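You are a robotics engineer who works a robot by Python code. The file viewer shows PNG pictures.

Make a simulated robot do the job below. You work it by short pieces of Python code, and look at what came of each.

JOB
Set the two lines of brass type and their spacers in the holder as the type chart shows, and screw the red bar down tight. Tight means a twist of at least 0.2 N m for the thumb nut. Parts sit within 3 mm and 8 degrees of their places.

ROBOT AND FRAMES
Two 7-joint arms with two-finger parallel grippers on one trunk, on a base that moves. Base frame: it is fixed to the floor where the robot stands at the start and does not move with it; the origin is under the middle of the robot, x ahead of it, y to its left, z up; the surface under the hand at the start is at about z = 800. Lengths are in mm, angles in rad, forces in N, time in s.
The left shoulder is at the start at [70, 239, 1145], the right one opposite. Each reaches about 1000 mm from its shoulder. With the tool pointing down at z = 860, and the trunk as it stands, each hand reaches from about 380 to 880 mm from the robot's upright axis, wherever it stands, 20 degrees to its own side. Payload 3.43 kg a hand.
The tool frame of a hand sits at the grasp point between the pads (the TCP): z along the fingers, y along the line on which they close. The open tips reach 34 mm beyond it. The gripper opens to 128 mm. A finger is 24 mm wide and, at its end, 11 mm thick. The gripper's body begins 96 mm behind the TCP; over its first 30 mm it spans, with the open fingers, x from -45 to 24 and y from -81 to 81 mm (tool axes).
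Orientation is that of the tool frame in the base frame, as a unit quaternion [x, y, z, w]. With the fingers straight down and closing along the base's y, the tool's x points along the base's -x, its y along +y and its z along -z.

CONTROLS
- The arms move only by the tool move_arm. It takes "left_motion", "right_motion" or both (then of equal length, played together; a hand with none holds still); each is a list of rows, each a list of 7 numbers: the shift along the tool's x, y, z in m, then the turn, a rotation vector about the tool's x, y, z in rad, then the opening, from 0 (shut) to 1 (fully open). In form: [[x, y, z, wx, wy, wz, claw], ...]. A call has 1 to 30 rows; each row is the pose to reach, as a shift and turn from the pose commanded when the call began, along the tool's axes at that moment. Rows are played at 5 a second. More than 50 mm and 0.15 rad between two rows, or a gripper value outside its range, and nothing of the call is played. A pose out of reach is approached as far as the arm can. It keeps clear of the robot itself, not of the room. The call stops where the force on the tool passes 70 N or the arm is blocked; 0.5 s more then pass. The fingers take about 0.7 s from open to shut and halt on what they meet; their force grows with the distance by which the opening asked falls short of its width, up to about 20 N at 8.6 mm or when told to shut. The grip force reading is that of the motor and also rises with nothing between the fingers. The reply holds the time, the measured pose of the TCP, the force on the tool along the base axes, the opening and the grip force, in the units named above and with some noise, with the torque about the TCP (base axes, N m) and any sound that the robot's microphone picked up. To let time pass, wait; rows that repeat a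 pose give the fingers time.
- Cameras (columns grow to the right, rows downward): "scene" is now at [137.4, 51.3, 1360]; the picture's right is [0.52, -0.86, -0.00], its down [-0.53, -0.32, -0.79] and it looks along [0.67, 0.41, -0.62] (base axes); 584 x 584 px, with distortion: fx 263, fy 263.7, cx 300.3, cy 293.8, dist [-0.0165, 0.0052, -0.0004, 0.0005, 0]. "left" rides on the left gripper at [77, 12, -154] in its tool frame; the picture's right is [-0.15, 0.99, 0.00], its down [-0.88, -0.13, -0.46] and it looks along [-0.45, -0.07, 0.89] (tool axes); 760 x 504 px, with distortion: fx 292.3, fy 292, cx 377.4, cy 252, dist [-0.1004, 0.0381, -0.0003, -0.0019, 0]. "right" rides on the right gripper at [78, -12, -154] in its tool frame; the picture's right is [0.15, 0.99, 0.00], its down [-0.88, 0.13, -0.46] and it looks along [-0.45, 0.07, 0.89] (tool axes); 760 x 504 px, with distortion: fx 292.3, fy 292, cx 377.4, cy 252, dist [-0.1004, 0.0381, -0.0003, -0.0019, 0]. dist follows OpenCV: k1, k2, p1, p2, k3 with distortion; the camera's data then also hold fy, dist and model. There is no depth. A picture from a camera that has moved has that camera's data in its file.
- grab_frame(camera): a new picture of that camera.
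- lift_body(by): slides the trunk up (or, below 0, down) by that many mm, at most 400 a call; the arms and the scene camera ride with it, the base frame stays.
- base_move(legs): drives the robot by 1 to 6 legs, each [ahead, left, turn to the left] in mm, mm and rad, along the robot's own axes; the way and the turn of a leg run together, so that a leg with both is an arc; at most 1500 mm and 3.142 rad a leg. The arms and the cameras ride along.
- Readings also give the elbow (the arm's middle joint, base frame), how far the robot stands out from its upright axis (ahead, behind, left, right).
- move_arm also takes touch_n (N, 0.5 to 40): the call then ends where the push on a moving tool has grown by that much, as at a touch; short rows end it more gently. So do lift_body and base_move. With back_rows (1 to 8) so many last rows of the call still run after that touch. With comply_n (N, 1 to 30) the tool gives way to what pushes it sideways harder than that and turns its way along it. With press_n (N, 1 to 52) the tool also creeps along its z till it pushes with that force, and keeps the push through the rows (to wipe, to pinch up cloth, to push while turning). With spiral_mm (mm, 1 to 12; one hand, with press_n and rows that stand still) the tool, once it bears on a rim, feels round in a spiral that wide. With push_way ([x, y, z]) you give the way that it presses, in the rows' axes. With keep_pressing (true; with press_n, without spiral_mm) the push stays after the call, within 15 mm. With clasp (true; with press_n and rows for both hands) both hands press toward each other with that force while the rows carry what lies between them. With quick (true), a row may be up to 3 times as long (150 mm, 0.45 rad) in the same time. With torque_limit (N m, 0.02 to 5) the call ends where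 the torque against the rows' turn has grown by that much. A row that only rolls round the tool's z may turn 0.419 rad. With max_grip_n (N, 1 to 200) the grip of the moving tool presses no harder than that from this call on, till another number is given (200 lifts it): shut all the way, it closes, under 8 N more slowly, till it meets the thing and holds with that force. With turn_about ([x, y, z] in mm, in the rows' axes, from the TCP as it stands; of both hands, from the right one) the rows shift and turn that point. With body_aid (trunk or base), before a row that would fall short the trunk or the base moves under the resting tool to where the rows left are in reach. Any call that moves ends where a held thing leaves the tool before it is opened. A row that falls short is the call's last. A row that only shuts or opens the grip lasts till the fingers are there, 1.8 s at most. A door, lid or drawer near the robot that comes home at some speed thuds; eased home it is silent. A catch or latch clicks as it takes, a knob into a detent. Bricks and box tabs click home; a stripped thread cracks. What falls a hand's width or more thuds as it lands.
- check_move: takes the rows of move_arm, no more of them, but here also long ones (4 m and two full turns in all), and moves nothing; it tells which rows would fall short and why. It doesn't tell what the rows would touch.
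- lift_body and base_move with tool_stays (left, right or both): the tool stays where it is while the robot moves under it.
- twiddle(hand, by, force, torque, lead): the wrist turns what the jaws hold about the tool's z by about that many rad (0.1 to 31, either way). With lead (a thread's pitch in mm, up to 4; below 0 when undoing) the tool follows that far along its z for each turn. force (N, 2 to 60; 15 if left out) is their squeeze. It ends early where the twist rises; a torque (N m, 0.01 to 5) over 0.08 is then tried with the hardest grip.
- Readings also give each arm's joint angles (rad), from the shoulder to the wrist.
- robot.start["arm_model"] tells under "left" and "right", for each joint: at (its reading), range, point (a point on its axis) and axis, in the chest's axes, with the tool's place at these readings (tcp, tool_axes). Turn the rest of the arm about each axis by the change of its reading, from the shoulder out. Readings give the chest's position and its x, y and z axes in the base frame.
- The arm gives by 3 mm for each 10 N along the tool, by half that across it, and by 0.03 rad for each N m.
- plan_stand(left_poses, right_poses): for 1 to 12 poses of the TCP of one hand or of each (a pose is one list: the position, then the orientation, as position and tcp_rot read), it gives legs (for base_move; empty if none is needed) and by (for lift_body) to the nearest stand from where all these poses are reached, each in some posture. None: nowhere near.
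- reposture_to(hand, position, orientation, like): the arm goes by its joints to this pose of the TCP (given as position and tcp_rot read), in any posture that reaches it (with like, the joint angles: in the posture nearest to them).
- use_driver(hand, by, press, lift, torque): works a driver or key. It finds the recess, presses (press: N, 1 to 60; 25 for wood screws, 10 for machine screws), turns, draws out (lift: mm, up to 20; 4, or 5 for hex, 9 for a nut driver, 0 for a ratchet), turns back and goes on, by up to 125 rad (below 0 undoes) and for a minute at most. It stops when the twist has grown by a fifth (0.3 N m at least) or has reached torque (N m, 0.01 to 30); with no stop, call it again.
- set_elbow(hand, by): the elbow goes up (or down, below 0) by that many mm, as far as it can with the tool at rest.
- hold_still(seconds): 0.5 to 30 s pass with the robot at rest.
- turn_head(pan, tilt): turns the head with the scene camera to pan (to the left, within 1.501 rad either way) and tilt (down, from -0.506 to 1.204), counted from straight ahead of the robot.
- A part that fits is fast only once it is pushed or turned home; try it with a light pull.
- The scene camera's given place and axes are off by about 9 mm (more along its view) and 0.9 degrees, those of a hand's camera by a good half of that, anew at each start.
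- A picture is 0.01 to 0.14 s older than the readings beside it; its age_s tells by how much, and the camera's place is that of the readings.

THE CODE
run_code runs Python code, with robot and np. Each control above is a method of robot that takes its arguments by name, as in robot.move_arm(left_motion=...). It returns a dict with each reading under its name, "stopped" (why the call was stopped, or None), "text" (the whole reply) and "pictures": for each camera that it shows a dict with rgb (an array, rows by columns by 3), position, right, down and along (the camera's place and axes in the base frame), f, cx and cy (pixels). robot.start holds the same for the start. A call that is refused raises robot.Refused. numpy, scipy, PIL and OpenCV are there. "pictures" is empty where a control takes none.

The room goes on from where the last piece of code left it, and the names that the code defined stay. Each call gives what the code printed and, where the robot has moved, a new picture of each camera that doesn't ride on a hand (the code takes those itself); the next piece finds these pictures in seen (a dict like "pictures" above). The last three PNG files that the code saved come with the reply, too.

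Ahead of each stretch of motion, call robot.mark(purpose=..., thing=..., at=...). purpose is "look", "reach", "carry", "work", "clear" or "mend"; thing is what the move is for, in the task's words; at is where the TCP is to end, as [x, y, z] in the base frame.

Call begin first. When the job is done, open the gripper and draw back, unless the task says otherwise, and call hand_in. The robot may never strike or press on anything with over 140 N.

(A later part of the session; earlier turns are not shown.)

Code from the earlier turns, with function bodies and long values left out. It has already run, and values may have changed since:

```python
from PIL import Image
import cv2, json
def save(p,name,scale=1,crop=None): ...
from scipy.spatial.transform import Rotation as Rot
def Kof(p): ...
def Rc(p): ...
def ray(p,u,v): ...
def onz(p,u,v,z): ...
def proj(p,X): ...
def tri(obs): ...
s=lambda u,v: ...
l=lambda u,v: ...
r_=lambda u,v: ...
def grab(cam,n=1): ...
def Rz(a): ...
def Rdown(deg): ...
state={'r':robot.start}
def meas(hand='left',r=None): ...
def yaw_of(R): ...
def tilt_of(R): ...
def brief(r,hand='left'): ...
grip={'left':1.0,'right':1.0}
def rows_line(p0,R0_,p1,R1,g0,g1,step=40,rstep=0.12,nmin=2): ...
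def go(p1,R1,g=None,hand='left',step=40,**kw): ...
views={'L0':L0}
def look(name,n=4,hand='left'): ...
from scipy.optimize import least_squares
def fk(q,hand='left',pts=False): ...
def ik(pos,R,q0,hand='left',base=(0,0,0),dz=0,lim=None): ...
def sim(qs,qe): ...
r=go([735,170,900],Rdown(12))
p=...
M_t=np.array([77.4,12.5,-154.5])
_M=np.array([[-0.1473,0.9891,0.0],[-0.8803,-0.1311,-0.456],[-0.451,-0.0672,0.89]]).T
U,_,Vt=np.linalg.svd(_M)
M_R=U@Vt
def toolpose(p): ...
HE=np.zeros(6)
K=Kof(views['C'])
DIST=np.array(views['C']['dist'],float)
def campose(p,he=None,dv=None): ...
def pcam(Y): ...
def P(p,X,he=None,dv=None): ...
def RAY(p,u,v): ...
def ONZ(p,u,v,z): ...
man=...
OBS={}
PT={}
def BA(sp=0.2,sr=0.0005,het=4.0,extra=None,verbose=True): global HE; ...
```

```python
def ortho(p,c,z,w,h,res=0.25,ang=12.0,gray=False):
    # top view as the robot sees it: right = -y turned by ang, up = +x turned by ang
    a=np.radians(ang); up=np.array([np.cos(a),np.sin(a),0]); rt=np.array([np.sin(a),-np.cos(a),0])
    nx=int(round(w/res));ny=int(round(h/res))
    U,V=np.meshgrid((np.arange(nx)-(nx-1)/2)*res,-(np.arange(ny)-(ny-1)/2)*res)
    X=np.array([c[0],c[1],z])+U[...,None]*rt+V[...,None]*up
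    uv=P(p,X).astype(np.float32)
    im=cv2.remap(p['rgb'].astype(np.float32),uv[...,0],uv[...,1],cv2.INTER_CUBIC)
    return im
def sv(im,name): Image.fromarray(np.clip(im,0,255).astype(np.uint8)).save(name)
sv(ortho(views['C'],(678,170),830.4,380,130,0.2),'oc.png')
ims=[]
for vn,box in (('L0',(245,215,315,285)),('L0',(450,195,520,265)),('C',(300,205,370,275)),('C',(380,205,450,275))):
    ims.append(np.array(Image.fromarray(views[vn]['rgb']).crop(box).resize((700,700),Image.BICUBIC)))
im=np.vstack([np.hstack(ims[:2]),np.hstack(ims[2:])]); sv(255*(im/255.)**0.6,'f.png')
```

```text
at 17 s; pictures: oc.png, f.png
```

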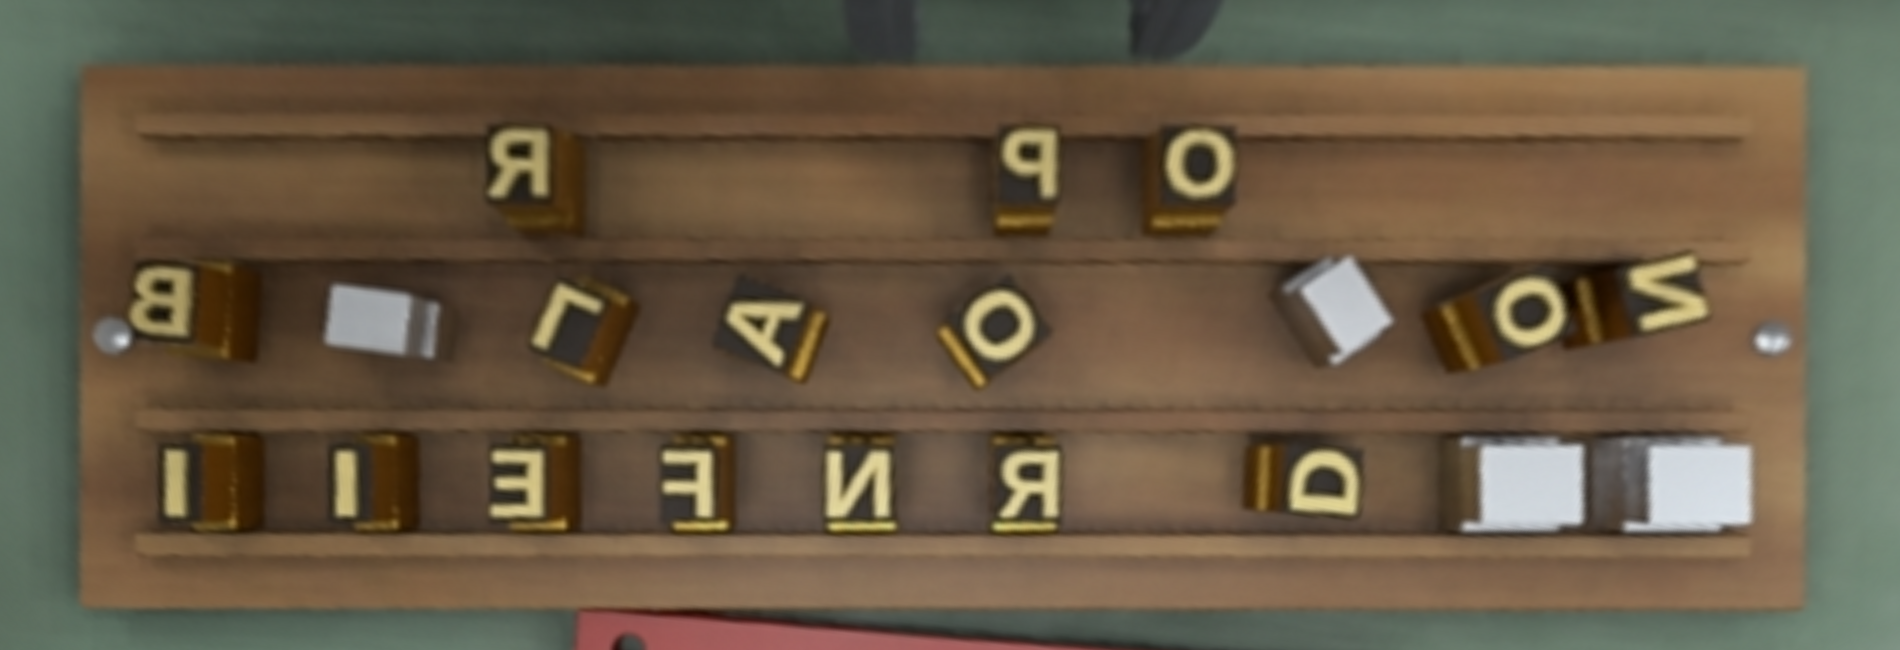

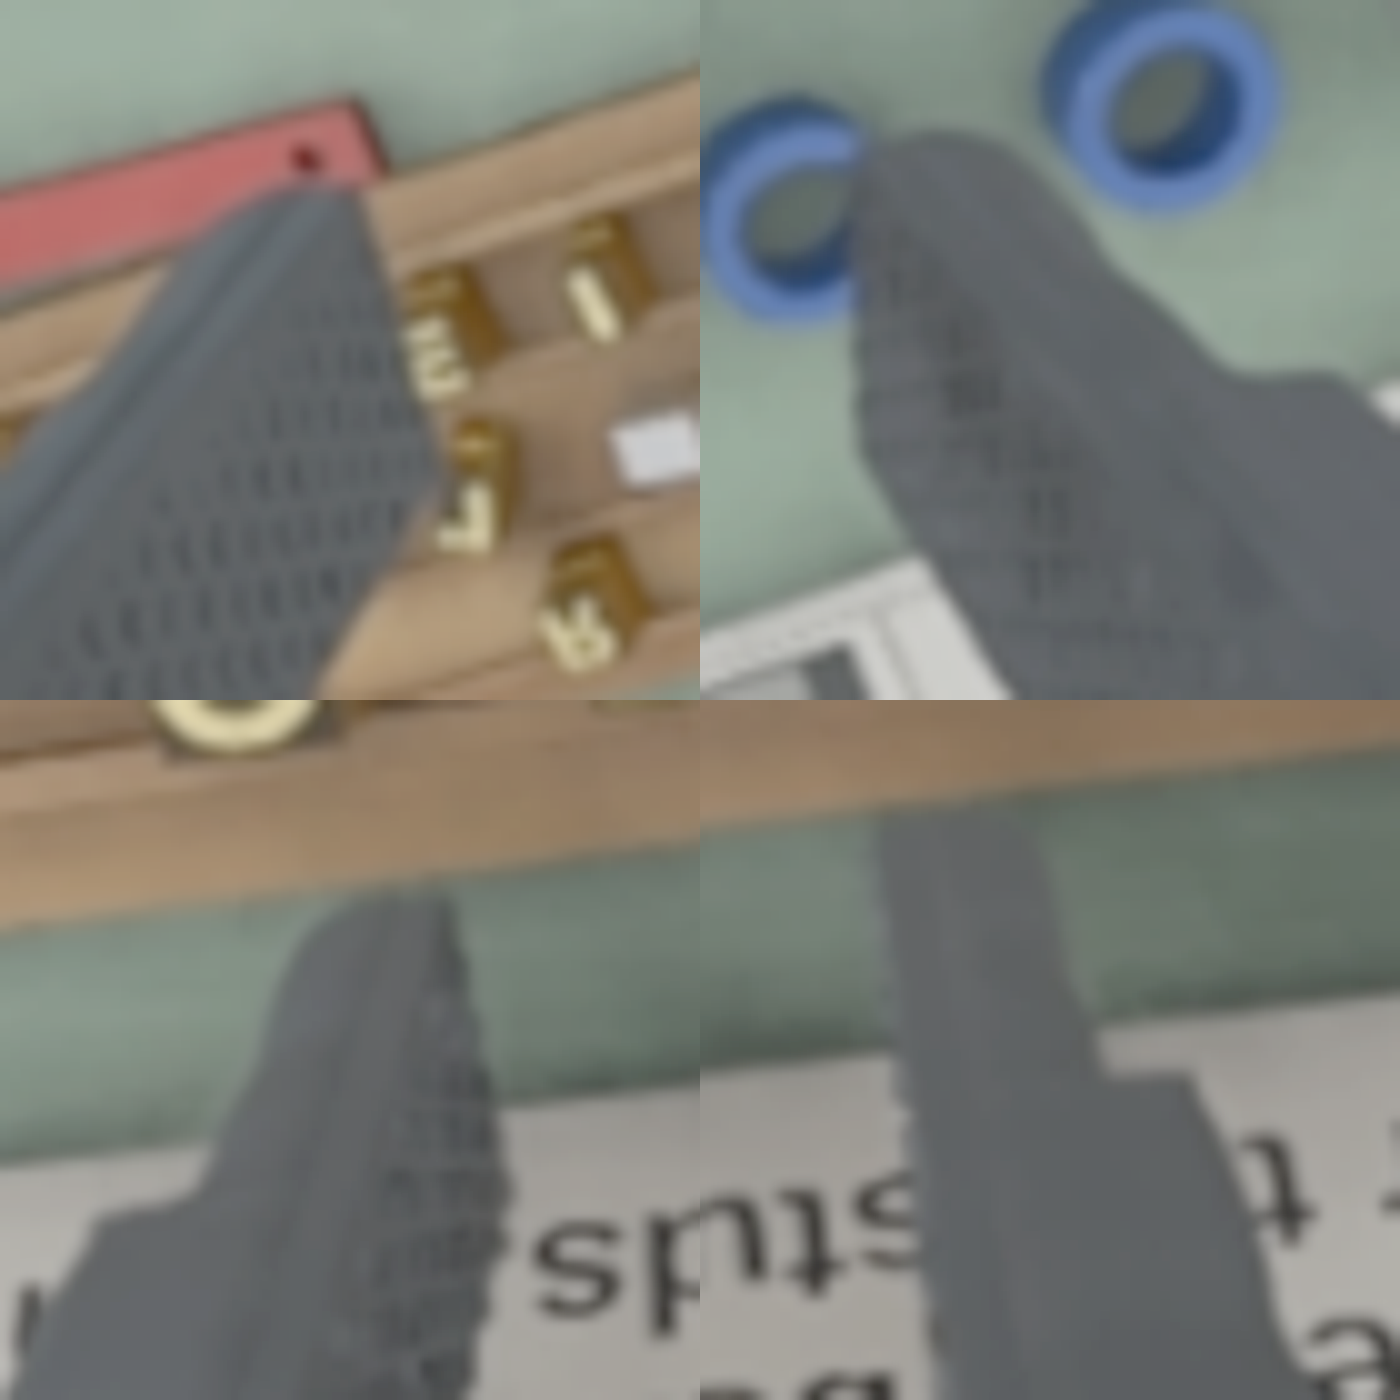

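```python
FO=[((1,-64),(279.85,233.35)),((-1,-64),(288.85,261.55)),((1,64),(465.75,208.55)),((-1,64),(465.25,239.05)),((1,-17.35),(344.55,223.85)),((-1,-17.35),(351.15,254.05)),((1,17.35),(396.75,216.05))]
def Ptool(X,he=None):
    he=HE if he is None else he
    return pcam((np.array(X,float)-M_t-he[:3])@(Rot.from_rotvec(he[3:]).as_matrix()@M_R))
def ff(x):
    he=np.r_[x[:3],HE[3:]]
    return np.concatenate([Ptool([sx*x[3],y+np.sign(y)*x[4],34],he)-uv for (sx,y),uv in FO])
s_=least_squares(ff,[0,0,0,12,0]); print(np.round(s_.x,2).tolist(),np.round(s_.fun,2).tolist())
def fing(he): return np.concatenate([Ptool([sx*s_.x[3],y+np.sign(y)*s_.x[4],34],he)-uv for (sx,y),uv in FO])/1.0
BA(extra=fing)
for k,v in PT.items(): print(k,v)
```

```text
[3.04, 3.45, 1.19, 11.68, 0.57] [-0.02, -1.63, -0.27, -0.86, -0.15, 0.6, 0.41, 1.4, 0.3, -0.31, -0.43, -0.46, 0.12, 1.16]
HE [3.4, 3.14, 1.01] [0.475, 0.394, -0.807]
A 22 rms/sig 0.59 [0.11, 0.25, 0.14] [0.012, -0.013, 0.016]
A2 19 rms/sig 0.62 [0.18, -0.46, 0.13] [-0.049, -0.015, -0.001]
B 16 rms/sig 0.48 [0.2, -0.09, -0.09] [-0.005, -0.005, 0.001]
C 17 rms/sig 0.54 [-0.12, -0.06, -0.01] [0.004, -0.002, 0.005]
C0 23 rms/sig 0.55 [-0.67, 0.29, -0.17] [0.025, 0.039, -0.016]
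hNR [475.6  26.4 821.1]
hNL [434.9 221.8 821.7]
hFR [557.5  43.  820.6]
hFL [515.9 238.  824.8]
sL [472.8 242.1 804.2]
n1 [546.1 268.1 809.8]
n2 [570.2 527.3 810.2]
bR [620.2  66.6 804.3]
bL [599.7 225.3 805.1]
tNR [662.2 -25.8 804.3]
tNL [584.5 346.1 805.3]
tFL [700.3 369.7 807.1]
tFR [779.9  -1.8 804.9]
tsL [644.1 349.7 807.6]
tsR [719.4  -7.8 805.9]
cBL [727.8 376.  803.6]
cBR [811.8 -33.8 804.2]
B [654.1 325.3 830.4]
D [666.9  90.1 828.8]
R1 [654.5 148.1 829.3]
R2 [695.9 261.4 829.8]
O3 [708.7  57.7 829.4]
O2 [684.  160.9 829.3]
O1 [724.1 128.3 828.6]
at 17 s; pictures: none, as the robot has not moved
```

```python
def cur(hand='left'):
    p=robot.grab_frame(camera=hand)['pictures'][hand]; return toolpose(p)
def path_rows(p0,R0_,wps,g0,step=38,rstep=0.12):
    # wps: list of (pos,R,g); one smooth stream of rows through them
    rows=[];pp,Rp,gp=p0,R0_,g0
    for i,(p1,R1,g1) in enumerate(wps):
        p1=np.array(p1,float); rv=Rot.from_matrix(Rp.T@R1).as_rotvec()
        n=max(1,int(np.ceil(1.15*max(np.linalg.norm(p1-pp)/step,np.linalg.norm(rv)/rstep))))
        for t in np.arange(1,n+1)/n:
            k=0.7*t+0.3*(3*t*t-2*t**3)
            pk=pp+(p1-pp)*k; Rk=Rp@Rot.from_rotvec(rv*k).as_matrix()
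            rows.append([*(R0_.T@(pk-p0)/1000),*Rot.from_matrix(R0_.T@Rk).as_rotvec(),gp+(g1-gp)*k])
        pp,Rp,gp=p1,R1,g1
    return [[float(x) for x in q] for q in rows]
def mv(wps,step=38,rstep=0.12,hold=0,**kw):
    p0,R0_=cur(); wps=[(w[0],w[1],w[2] if len(w)>2 else None) for w in wps]; g=grip['left']; W=[]
    for a,b,c in wps:
        g=g if c is None else c; W.append((a,b,g))
    rows=path_rows(p0,R0_,W,grip['left'],step,rstep); rows+=[rows[-1]]*hold
    r=robot.move_arm(left_motion=rows,**kw); grip['left']=g; state['r']=r
    p,R=cur()
    print('t',r['clock'],'n',len(rows),'pos',p,'err',np.round(p-W[-1][0],2).tolist(),'yaw %.2f'%yaw_of(R),'rerr',np.round(np.degrees(Rot.from_matrix(R@W[-1][1].T).as_rotvec()),2).tolist(),'F',r['left_wrist_force'],'w',r['left_grip_width'],'gf',r['left_finger_force'],'stop',r['stopped'])
    for ln in r['text'].split('\n'):
        if not ln.startswith(('clock','left_','right_','trunk','robot x','stands','chest','head','left joints')): print('   >>',ln)
    return r
def tab(a): a=np.radians(a); return np.array([np.sin(a),-np.cos(a),0]),np.array([np.cos(a),np.sin(a),0])
rt,up=tab(12)
robot.mark(purpose='reach',thing='brass type B',at=[653,331,856])
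tg_=np.array([654,325.3,888])-rt*5.5
r=mv([(tg_,Rdown(102),0.2)]); p=look('hB',6)
save(p,'h.png',2)
sv(ortho(p,(660,290),830,160,110,0.125),'oh.png')
```

```text
t 21.1 n 16 pos [651.8 333.5 887.5] err [-1.01, 2.79, -0.47] yaw 102.35 rerr [-0.12, -0.18, 0.35] F [-0.3, -0.2, -0.4] w 26.4 gf 0.1 stop None
at 21 s; pictures: scene, h.png, oh.png
```

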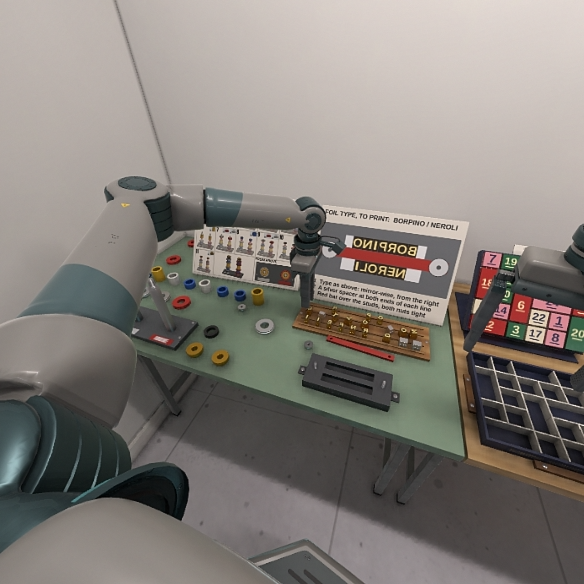

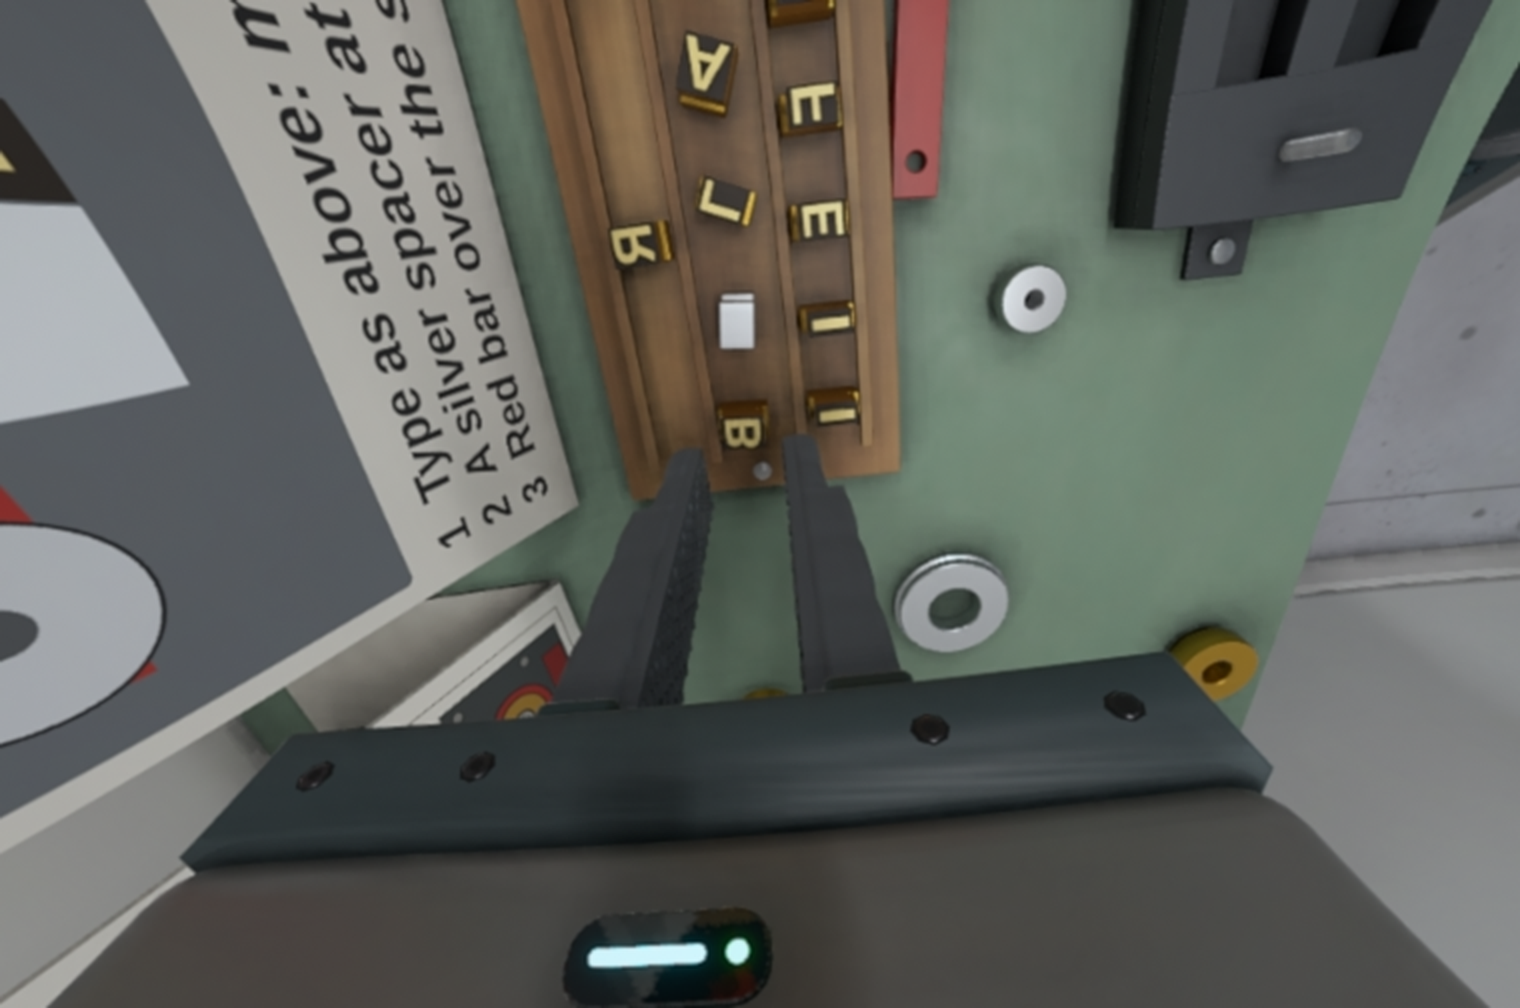

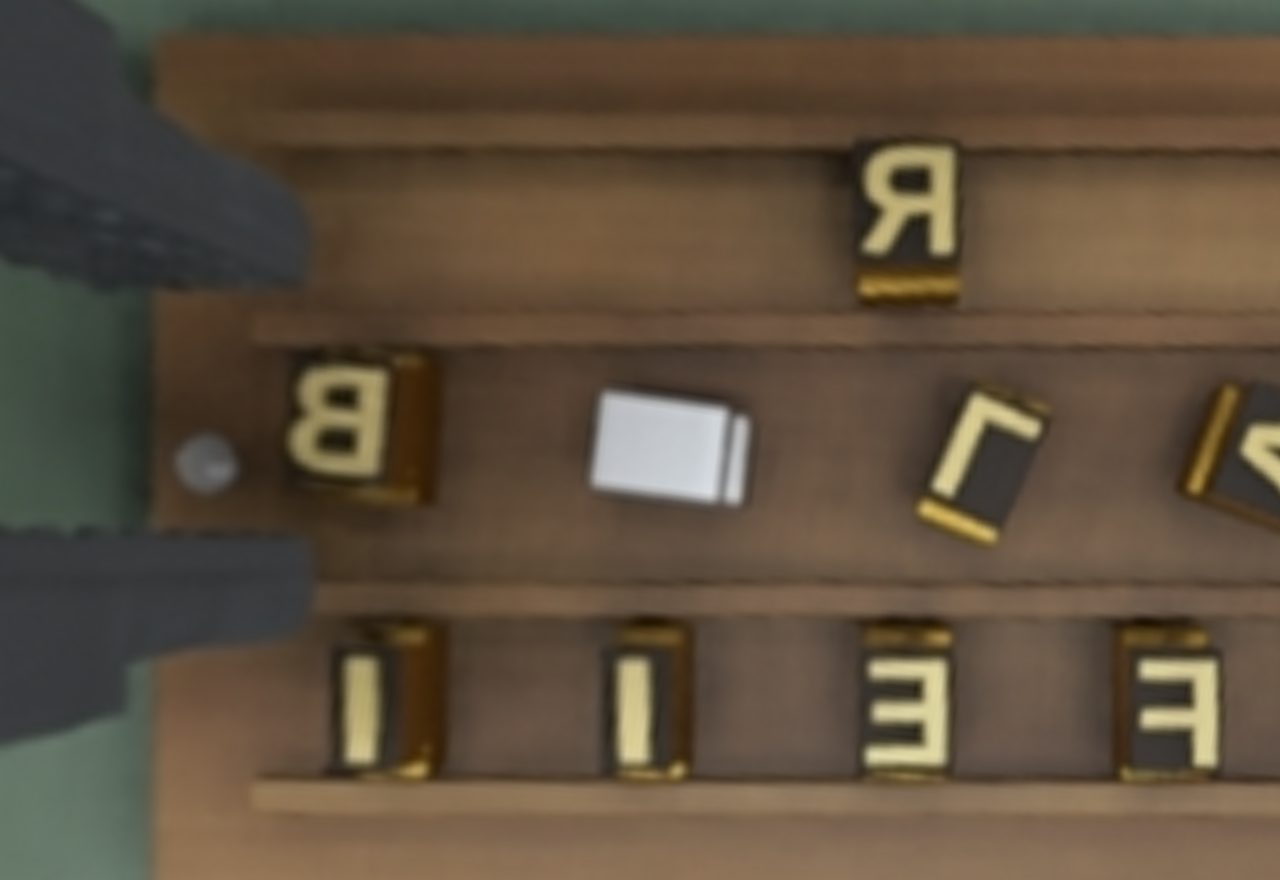

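```python
from scipy.optimize import minimize
from scipy import ndimage as ndi
def gmask(p):
    if 'mask' in p: return p['mask']
    w=p['r']['left_grip_width']/2; m=np.zeros((504,760),np.uint8)
    for sg in (1,-1):
        c=[[x,sg*y,z] for x in(-13,13) for y,z in((w-1,35),(w+12,35),(w-1,-90),(w+24,-90),(w+18,5))]
        cv2.fillConvexPoly(m,cv2.convexHull(Ptool(c).astype(np.int32)),1)
    cv2.fillPoly(m,[np.array([(85,435),(143,362),(587,320),(642,383),(750,504),(15,504)])],1)
    m[:2]=1;m[-2:]=1;m[:,:2]=1;m[:,-2:]=1
    p['mask']=m; return m
def gray(p):
    if 'g' not in p:
        p['g']=ndi.spline_filter(p['rgb'].astype(float)@[0.3,0.5,0.2],order=3)
    return p['g']
def samp(p,X):
    uv=P(p,X); return ndi.map_coordinates(gray(p),[uv[...,1],uv[...,0]],order=3,prefilter=False,mode='nearest')
def vis(p,X):
    o,R=campose(p); Y=(X-o)@R
    if (Y[...,2]<20).any() or (np.hypot(Y[...,0],Y[...,1])/Y[...,2]>1.7).any(): return False
    uv=np.round(P(p,X)).astype(int)
    if (uv<0).any() or (uv[...,0]>759).any() or (uv[...,1]>503).any(): return False
    return not gmask(p)[uv[...,1],uv[...,0]].any()
def disc(r,st=0.5):
    a=np.arange(-r,r+st/2,st);U,V=np.meshgrid(a,a);m=U*U+V*V<=r*r; return np.stack([U[m],V[m],0*U[m]],-1)
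def ncc(a,b):
    a=a-a.mean();b=b-b.mean();return (a@b)/np.sqrt((a@a)*(b@b)+1e-9)
def align(p,T,G,X,rng=2.0):
    best=max(((ncc(T,samp(p,G+X+[dx,dy,0])),dx,dy) for dx in np.arange(-rng,rng+.1,1) for dy in np.arange(-rng,rng+.1,1)))
    s_=minimize(lambda d:-ncc(T,samp(p,G+X+[d[0],d[1],0])),best[1:],method='Nelder-Mead',options=dict(xatol=0.01,fatol=1e-6,initial_simplex=np.array(best[1:])+[[0,0],[.5,0],[0,.5]]))
    return X+[*s_.x,0],-s_.fun
oc=lambda u,v:np.array([678,170,830.4])+rt*(u-949.5)*0.2-up*(v-324.5)*0.2
# letters as found in the first top view (made with the first calibration)
LET=dict(B=(162,302),R2=(519,166),P=(1029,166),O1=(1199,166),L=(567,322),A=(763,325),O2=(999,324),O3=(1529,311),N2=(1668,293),I1=(178,484),I2=(348,485),E=(519,485),F=(690,486),N1=(859,486),R1=(1029,486),D=(1326,484))
he_keep=HE.copy(); HE=np.r_[7.22,4.0,-0.19,np.radians([0.595,0.473,-0.862])]
uvs={k:P(views['C'],oc(*v)) for k,v in LET.items()}; HE=he_keep
FEAT={}
for k,uv in uvs.items():
    PT[k]=ONZ(views['C'],*uv,829.4); FEAT[k]=(7.5,'C')
for k in ('n1','n2'): FEAT[k]=(13,'B')
for k in ('bR','bL'): FEAT[k]=(7,'C')
FEAT['sL']=(8,'B')
def addf(k,vn,u,v,z,r): PT[k]=ONZ(views[vn],u/2,v/2,z); FEAT[k]=(r,vn); OBS[(vn,k)]=(P(views[vn],PT[k]),0.15)
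addf('wash','B',1250,410,810,30)
for k,(u,v) in dict(tNR=(275,214),tNL=(1268,57),tFL=(1201,381),tFR=(390,483)).items(): FEAT[k]=(7,'C')
FEAT['hNR']=(6,'B');FEAT['hFR']=(6,'B')
def refine(vns,rng=2,thr=0.9,keys=None):
    for k,(r,ref) in FEAT.items():
        if keys and k not in keys: continue
        G=disc(r,0.5 if r<10 else 1); uv0=OBS[(ref,k)][0] if (ref,k) in OBS and OBS[(ref,k)][1]<0.3 else P(views[ref],PT[k])
        X0=ONZ(views[ref],*uv0,PT[k][2]); T=samp(views[ref],G+X0); OBS[(ref,k)]=(uv0,0.15)
        for vn in vns:
            if vn==ref: continue
            p=views[vn]
            if not vis(p,G+PT[k]): OBS.pop((vn,k),None); continue
            X,c=align(p,T,G,PT[k],rng)
            if c>thr: OBS[(vn,k)]=(P(p,X),0.15 if c>0.95 else 0.25)
            else: OBS.pop((vn,k),None)
for it in range(2):
    refine(['A','B','A2','C0','C','hB'],rng=3 if it==0 else 1); BA(sp=0.5,sr=0.001,extra=fing)
for k,v in PT.items(): print(k,v,sum(1 for a,b in OBS if b==k))
```

```text
HE [3.97, 3.69, 0.3] [0.471, 0.344, -0.677]
A 21 rms/sig 0.48 [0.06, 0.92, 0.47] [0.023, -0.031, 0.025]
A2 19 rms/sig 0.42 [0.53, -0.35, -0.12] [-0.04, -0.008, -0.03]
B 17 rms/sig 0.36 [0.23, 0.02, -0.3] [0.023, 0.005, 0.042]
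C 23 rms/sig 0.28 [-0.0, -0.15, 0.09] [-0.052, -0.004, 0.01]
C0 23 rms/sig 0.55 [-0.69, 0.62, -0.26] [0.043, 0.048, -0.037]
hB 11 rms/sig 0.47 [-0.19, -1.12, 0.15] [0.008, -0.004, 0.007]
HE [3.97, 3.71, 0.3] [0.476, 0.343, -0.676]
A 21 rms/sig 0.48 [0.06, 0.92, 0.47] [0.024, -0.031, 0.025]
A2 18 rms/sig 0.43 [0.53, -0.34, -0.12] [-0.039, -0.007, -0.03]
B 17 rms/sig 0.36 [0.24, 0.02, -0.3] [0.023, 0.005, 0.041]
C 23 rms/sig 0.28 [-0.0, -0.16, 0.09] [-0.053, -0.004, 0.01]
C0 24 rms/sig 0.54 [-0.7, 0.63, -0.26] [0.043, 0.048, -0.036]
hB 11 rms/sig 0.47 [-0.19, -1.13, 0.15] [0.008, -0.004, 0.007]
hNR [475.   28.2 823.6] 4
hNL [434.4 222.6 821.6] 4
hFR [556.2  44.6 823.2] 4
hFL [515.7 238.8 824.8] 4
sL [472.5 243.2 803.2] 4
n1 [545.9 268.7 810.1] 5
n2 [570.8 529.4 809.8] 3
bR [619.8  67.3 805.9] 5
bL [599.4 225.7 805.8] 2
tNR [662.2 -25.8 804.3] 1
tNL [584.5 346.5 805.8] 3
tFL [700.9 372.2 804.9] 3
tFR [777.7   0.3 809. ] 4
tsL [644.2 350.4 807.8] 4
tsR [718.7  -7.8 806.5] 5
cBL [728.1 376.6 803.7] 3
cBR [811.4 -34.4 804.6] 4
B [653.9 325.5 830.6] 4
D [665.9  90.7 830.8] 4
R1 [653.4 148.6 830.8] 3
R2 [695.1 261.3 830.6] 4
O3 [707.9  58.2 830.8] 4
O2 [683.7 161.1 831.1] 2
O1 [723.4 128.2 829.4] 1
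P [716.4 161.5 829.4] 1
L [666.6 245.5 830.6] 4
A [674.  207.1 830.4] 2
N2 [717.   32.1 831.2] 4
I1 [619.  314.9 830.7] 5
I2 [625.8 281.6 830.7] 5
E [632.7 248.2 830.4] 3
F [639.5 214.7 830.6] 3
N1 [646.5 181.7 830.7] 2
wash [539.4 416.  808.8] 4
at 21 s; pictures: none, as the robot has not moved
```

```python
from PIL import ImageDraw
def gridim(im,res,step=5,col=(0,255,255)):
    I=Image.fromarray(np.clip(im,0,255).astype(np.uint8)); d=ImageDraw.Draw(I); h,w=im.shape[:2]
    for k in range(-200,201):
        x=(w-1)/2+k/res; y=(h-1)/2-k/res; L=10 if k%step==0 else 4
        if 0<=x<w:
            d.line([(x,0),(x,L)],fill=col); d.line([(x,h-1),(x,h-1-L)],fill=col)
            if k%step==0: d.text((x+2,10),str(k),fill=col)
        if 0<=y<h:
            d.line([(0,y),(L,y)],fill=col)
            if k%step==0: d.text((12,y-5),str(k),fill=col)
    return np.array(I)
gm=lambda im,g=0.6:255*(np.clip(im,0,255)/255.)**g
ZT=830.7
tiles=[]
for k,vn in [('B','hB'),('R2','hB'),('E','hB'),('I2','hB'),('N1','C'),('R1','C'),('P','C'),('O1','C')]:
    X=ONZ(views[vn],*(OBS[(vn,k)][0] if (vn,k) in OBS else P(views[vn],PT[k])),ZT); PT[k]=X if k in('P','O1') else PT[k]
    tiles.append(gridim(gm(ortho(views[vn],X,ZT,28,28,0.0625)),0.0625))
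sv(np.vstack([np.hstack(tiles[:4]),np.hstack(tiles[4:])]),'t.png')
hc=(PT['hNR']+PT['hNL']+PT['hFR']+PT['hFL'])/4; print(hc)
sv(gridim(gm(ortho(views['B'],hc,823.3,220,100,0.125),0.7),0.125,10),'ho.png')
```

```text
[495.3 133.5 823.3]
at 21 s; pictures: t.png, ho.png
```

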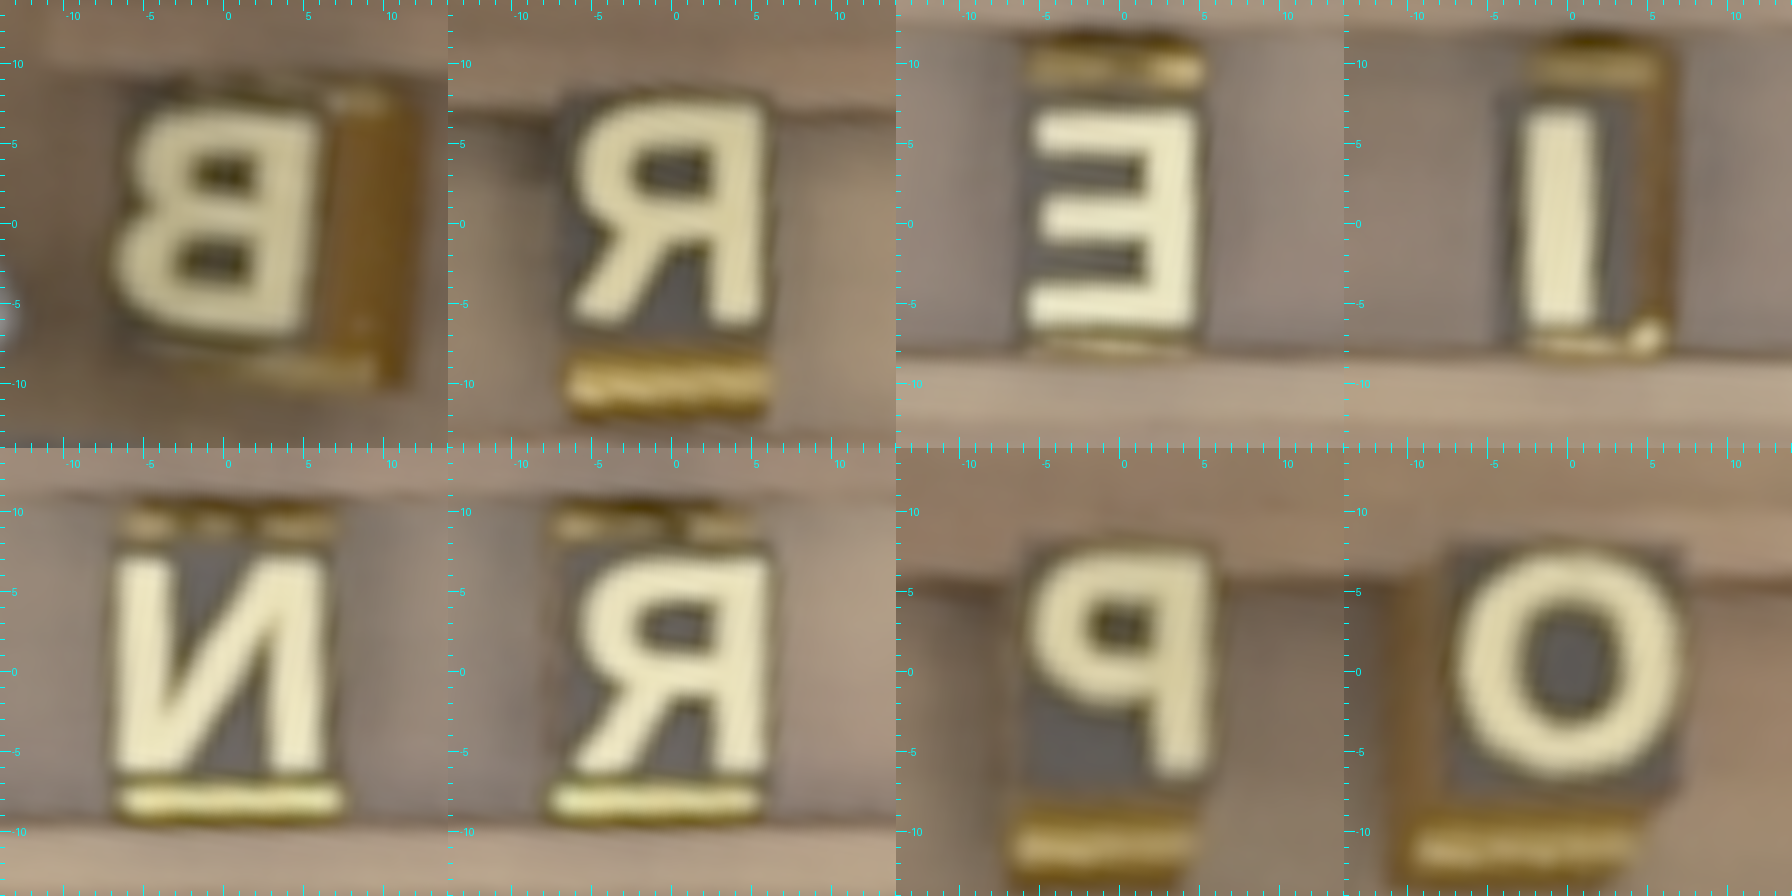

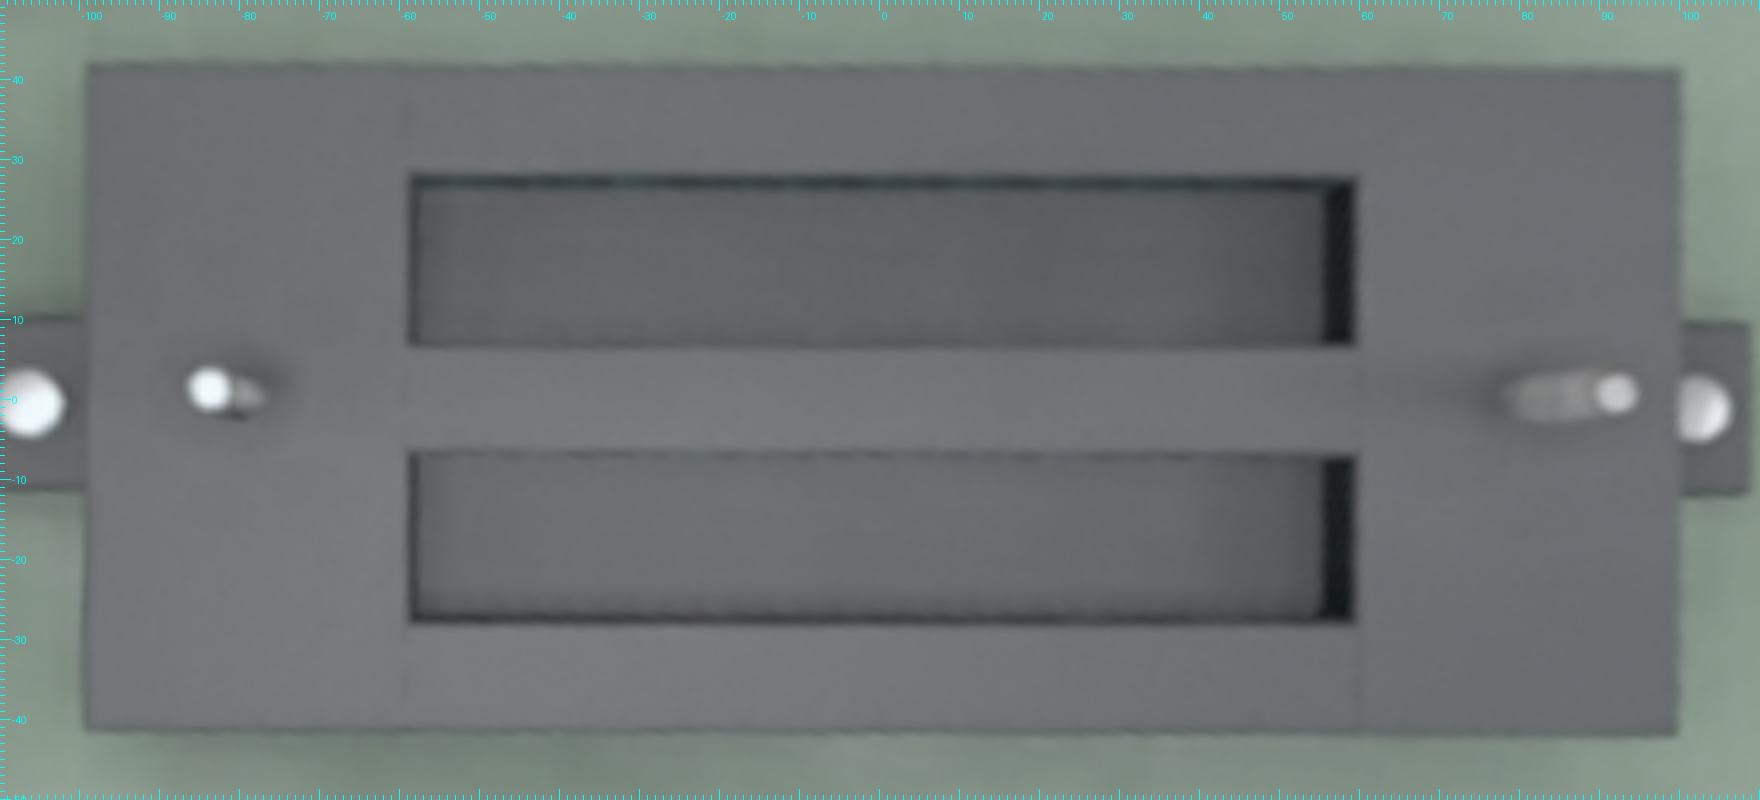

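```python
WID=dict(B=13.2,O=15.1,R=13.4,P=12.4,I=8.0,N=14.3,E=11.8,L=11.2)
def glyph(p,X,ang,w,fit_ang=True,show=None):
    X=np.array(X,float); res=0.1
    for it in range(4):
        im=ortho(p,X,X[2],24,24,res,ang); g=im@[0.3,0.5,0.2]; n=g.shape[0]
        U,V=np.meshgrid((np.arange(n)-(n-1)/2)*res,-(np.arange(n)-(n-1)/2)*res)
        ex=1.2 if it==0 else 0.3
        box=(abs(U)<w/2+ex)&(abs(V)<7.3+ex*.6)
        hi=np.percentile(g[box],90); lo=np.percentile(g[box],8)
        m=(g>(hi+lo)/2)&box; lab,nl=ndi.label(m); m=lab==1+np.argmax(ndi.sum(m,lab,range(1,nl+1)))
        # robust extents
        cu=m.sum(0)>=12; cv_=m.sum(1)>=12
        u0,u1=U[0][cu][[0,-1]]; v1,v0=V[:,0][cv_][[0,-1]]
        r_,u_=tab(ang); X=X+r_*(u0+u1)/2+u_*(v0+v1)/2
        if fit_ang:
            gs=ndi.gaussian_filter(g,5); gy,gx=np.gradient(gs); gy=-gy; mag=gx*gx+gy*gy; th=np.arctan2(gy,gx)
            d=(th+np.pi/4)%(np.pi/2)-np.pi/4; ww=mag*(abs(U)<w/2+.3)*(abs(V)<6.0)*np.exp(-(d/0.12)**2/2)
            ang=ang+1.3*np.degrees((ww*d).sum()/ww.sum())
    if show is not None:
        im=ortho(p,X,X[2],28,28,0.0625*1.4,ang); I=Image.fromarray(gridim(gm(im),0.0875)); d=ImageDraw.Draw(I); c=(im.shape[0]-1)/2
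        d.rectangle([c-w/2/.0875,c-8/.0875,c+w/2/.0875,c+8/.0875],outline=(255,0,0)); show.append(np.array(I))
    return X,ang,(u1-u0,v1-v0)
PC={}; tiles=[]
for k,vn,a in [('B','hB',7),('R2','hB',12),('E','hB',12),('I2','hB',12),('I1','hB',12),('L','hB',12+155),('N1','C',12),('R1','C',12),('P','C',12),('O1','C',12),('O2','C',12-52),('O3','C',12-63),('N2','C',12-78)]:
    X=ONZ(views[vn],*(OBS[(vn,k)][0] if (vn,k) in OBS else P(views[vn],PT[k])),ZT)
    X,a,sz=glyph(views[vn],X,a,WID[k[0]],k[0]!='O',tiles); PC[k]=(X,a); print(k,np.round(X,2).tolist(),round(a,1),np.round(sz,2).tolist())
tiles+=[tiles[0]*0]*2
sv(np.vstack([np.hstack(tiles[i:i+5]) for i in (0,5,10)]),'t.png')
```

```text
B [654.1, 325.84, 830.7] 7.5 [11.4, 13.3]
R2 [695.64, 261.49, 830.7] 12.4 [11.1, 13.4]
E [632.94, 248.81, 830.7] 12.0 [10.0, 13.0]
I2 [625.97, 282.14, 830.7] 12.0 [3.9, 13.1]
I1 [619.05, 315.48, 830.7] 11.4 [4.1, 13.2]
L [666.45, 245.66, 830.7] 167.9 [9.3, 13.1]
N1 [646.79, 182.11, 830.7] 11.8 [12.5, 13.0]
R1 [653.77, 148.49, 830.7] 11.6 [11.1, 13.1]
P [716.42, 161.69, 830.7] 12.2 [10.5, 13.3]
O1 [723.32, 128.45, 830.7] 12 [13.3, 13.1]
O2 [683.59, 160.94, 830.7] -40 [13.1, 13.1]
O3 [707.84, 58.07, 830.7] -51 [13.1, 13.4]
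N2 [717.24, 31.68, 830.7] -64.4 [12.6, 13.5]
at 21 s; pictures: t.png
```

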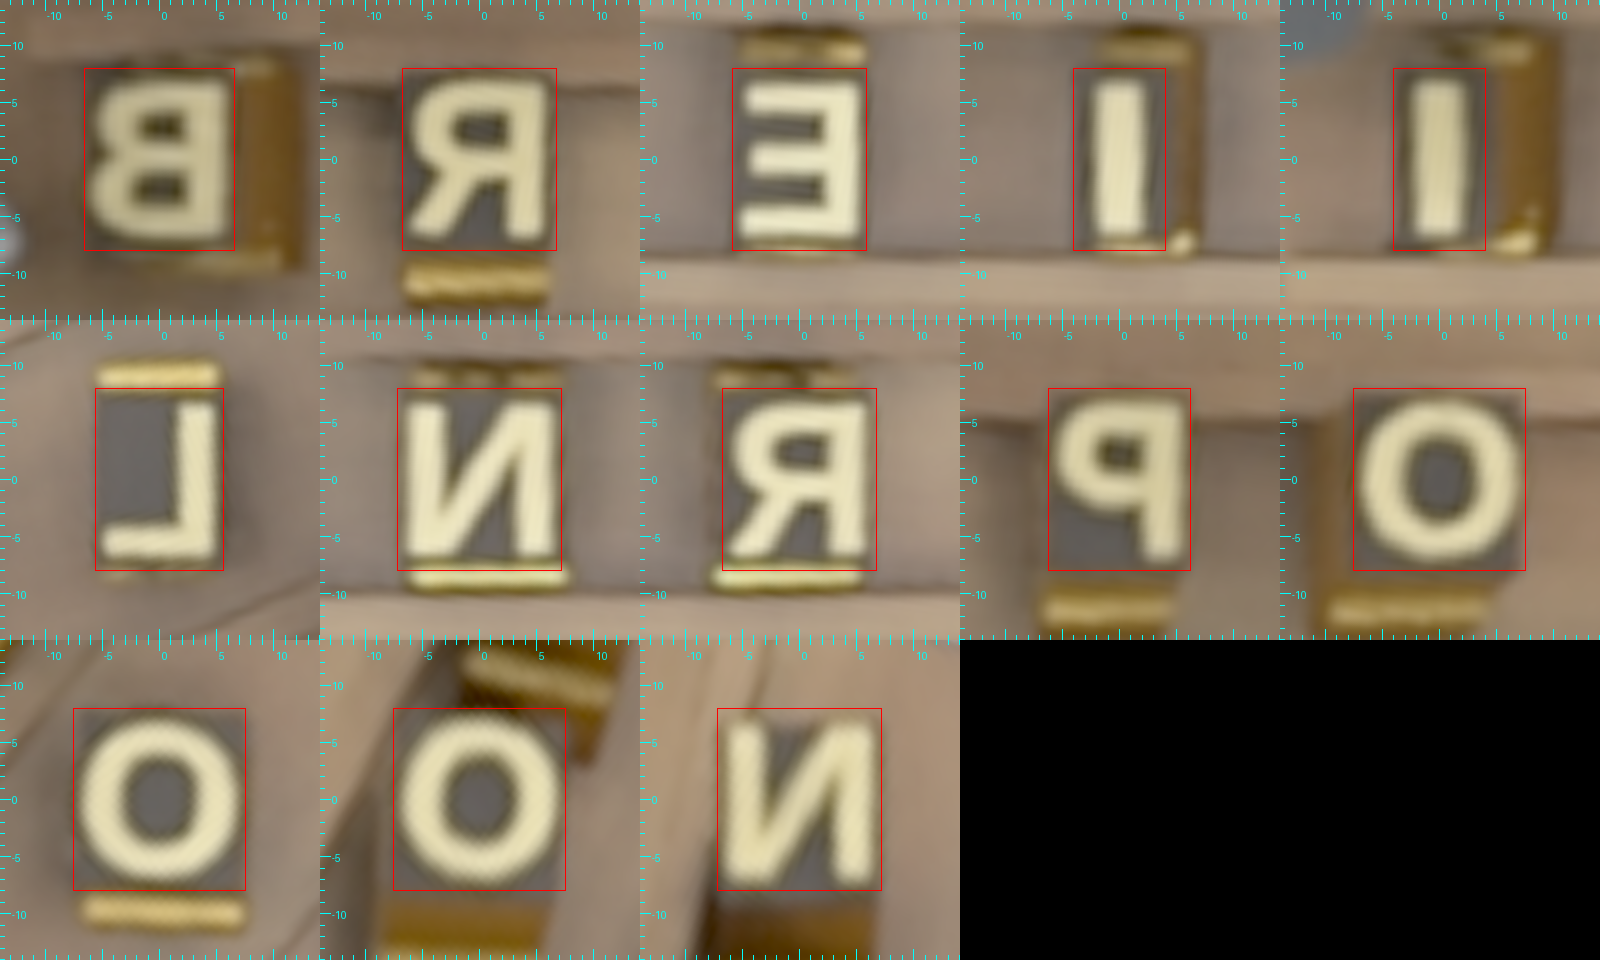

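```python
TEMPL={}
def make_templ(k):
    r,ref=FEAT[k]; G=disc(r,0.5 if r<10 else 1); X0=ONZ(views[ref],*OBS[(ref,k)][0],PT[k][2]); TEMPL[k]=(G,samp(views[ref],G+X0))
for k in FEAT:
    if sum(1 for a,b in OBS if b==k)>=2 or k in('P','O1'): make_templ(k)
def register(p,extra=None,verbose=True,thr=0.93):
    p['dv']=np.zeros(6); 
    for it in range(2):
        Xs=[];uv=[];ks=[]
        for k,(G,T) in TEMPL.items():
            if not vis(p,G+PT[k]): continue
            X,c=align(p,T,G,PT[k],2 if it==0 else 0)
            if c>thr: Xs.append(PT[k]);uv.append(P(p,X));ks.append(k)
        Xs=np.array(Xs).reshape(-1,3);uv=np.array(uv).reshape(-1,2)
        def f(d): return np.r_[((P(p,Xs,None,d)-uv)/0.15).ravel(),d[:3]/0.6,d[3:]/0.001]
        s_=least_squares(f,p['dv'],loss='soft_l1',x_scale=[1,1,1,.003,.003,.003]); p['dv']=s_.x
    if verbose: print('reg',ks,'rms px %.2f'%(0.15*np.sqrt(np.mean(s_.fun[:-6]**2)) if ks else 0),np.round(s_.x[:3],2).tolist(),np.round(np.degrees(s_.x[3:]),2).tolist())
def truepose(p):
    t,R=toolpose(p); dv=p.get('dv',np.zeros(6)); return t+dv[:3],Rot.from_rotvec(dv[3:]).as_matrix()@R
def rotd(A,B): return np.round(np.degrees(Rot.from_matrix(A@B.T).as_rotvec()),2).tolist()
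CMD=list(truepose(views['hB']))
def mvc(wps,step=38,rstep=0.12,hold=0,frm=None,**kw):
    # rows are counted from frm (default: the tracked commanded pose)
    p0,R0_=CMD if frm is None else frm; g=grip['left']; W=[]
    for w in wps:
        g=g if len(w)<3 or w[2] is None else w[2]; W.append((np.array(w[0],float),w[1],g))
    rows=path_rows(p0,R0_,W,grip['left'],step,rstep); rows+=[rows[-1]]*hold
    r=robot.move_arm(left_motion=rows,**kw); grip['left']=g; state['r']=r
    q=np.array(rows[-1]); CMD[0]=CMD[0]+CMD[1]@q[:3]*1000; CMD[1]=CMD[1]@Rot.from_rotvec(q[3:6]).as_matrix()
    report(r,len(rows)); return r
def report(r,n=0):
    print('t',r['clock'],'n',n,'pos',r['left_position'],'F',r['left_wrist_force'],'T',r['left_torque'],'w',r['left_grip_width'],'gf',r['left_finger_force'],'stop',r['stopped'])
    for ln in r['text'].split('\n'):
        if not ln.startswith(('clock','left_','right_','trunk','robot x','stands','chest','head','left joints')): print('   >>',ln)
def err(p,tp=None):
    t,R=truepose(p); tp=tp or CMD; print('   true',np.round(t,2).tolist(),'yaw %.2f'%yaw_of(R),'err',np.round(t-tp[0],2).tolist(),rotd(R,tp[1]))
def intool(p,X):
    t,R=truepose(p); return R.T@(np.array(X)-t)
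DEPTH=9.0
def grasp_pose(X,a,w,side=1):
    r_,u_=tab(a); return np.array(X)-side*r_*(12.7-w/2)+[0,0,34-DEPTH],Rdown(a+90)
gp=grasp_pose(*PC['B'],WID['B']); print(gp[0], CMD[0], yaw_of(CMD[1]))
TEMPL.pop('B',None)
r=mvc([(gp[0]+[0,0,16],gp[1]),gp],step=12)
p=look('gB',4); register(p); err(p)
X,a,sz=glyph(p,PC['B'][0],PC['B'][1],WID['B']); print(X,a,sz,np.round(intool(p,X),2))
save(p,'h.png',6,(290,150,460,290))
```

```text
[653.3 331.9 855.7] [651.7 332.3 887.7] 102.35407284278892
t 22.4 n 4 pos [654.2, 329.6, 856.1] F [-0.4, 0.1, 0.4] T [-0.01, -0.06, 0.0] w 26.4 gf 0.0 stop None
reg ['R2', 'L', 'A', 'I2', 'E', 'F', 'bL'] rms px 0.06 [-1.18, -0.52, 0.08] [0.01, -0.01, -0.09]
   true [653.66, 330.95, 854.82] yaw 97.50 err [0.36, -0.93, -0.88] [0.04, 0.18, -0.02]
[654.2 325.5 830.7] 6.864899607023312 (np.float64(11.600000000000001), np.float64(13.3)) [ 5.5  0.1 24.1]
at 22 s; pictures: scene, h.png
```

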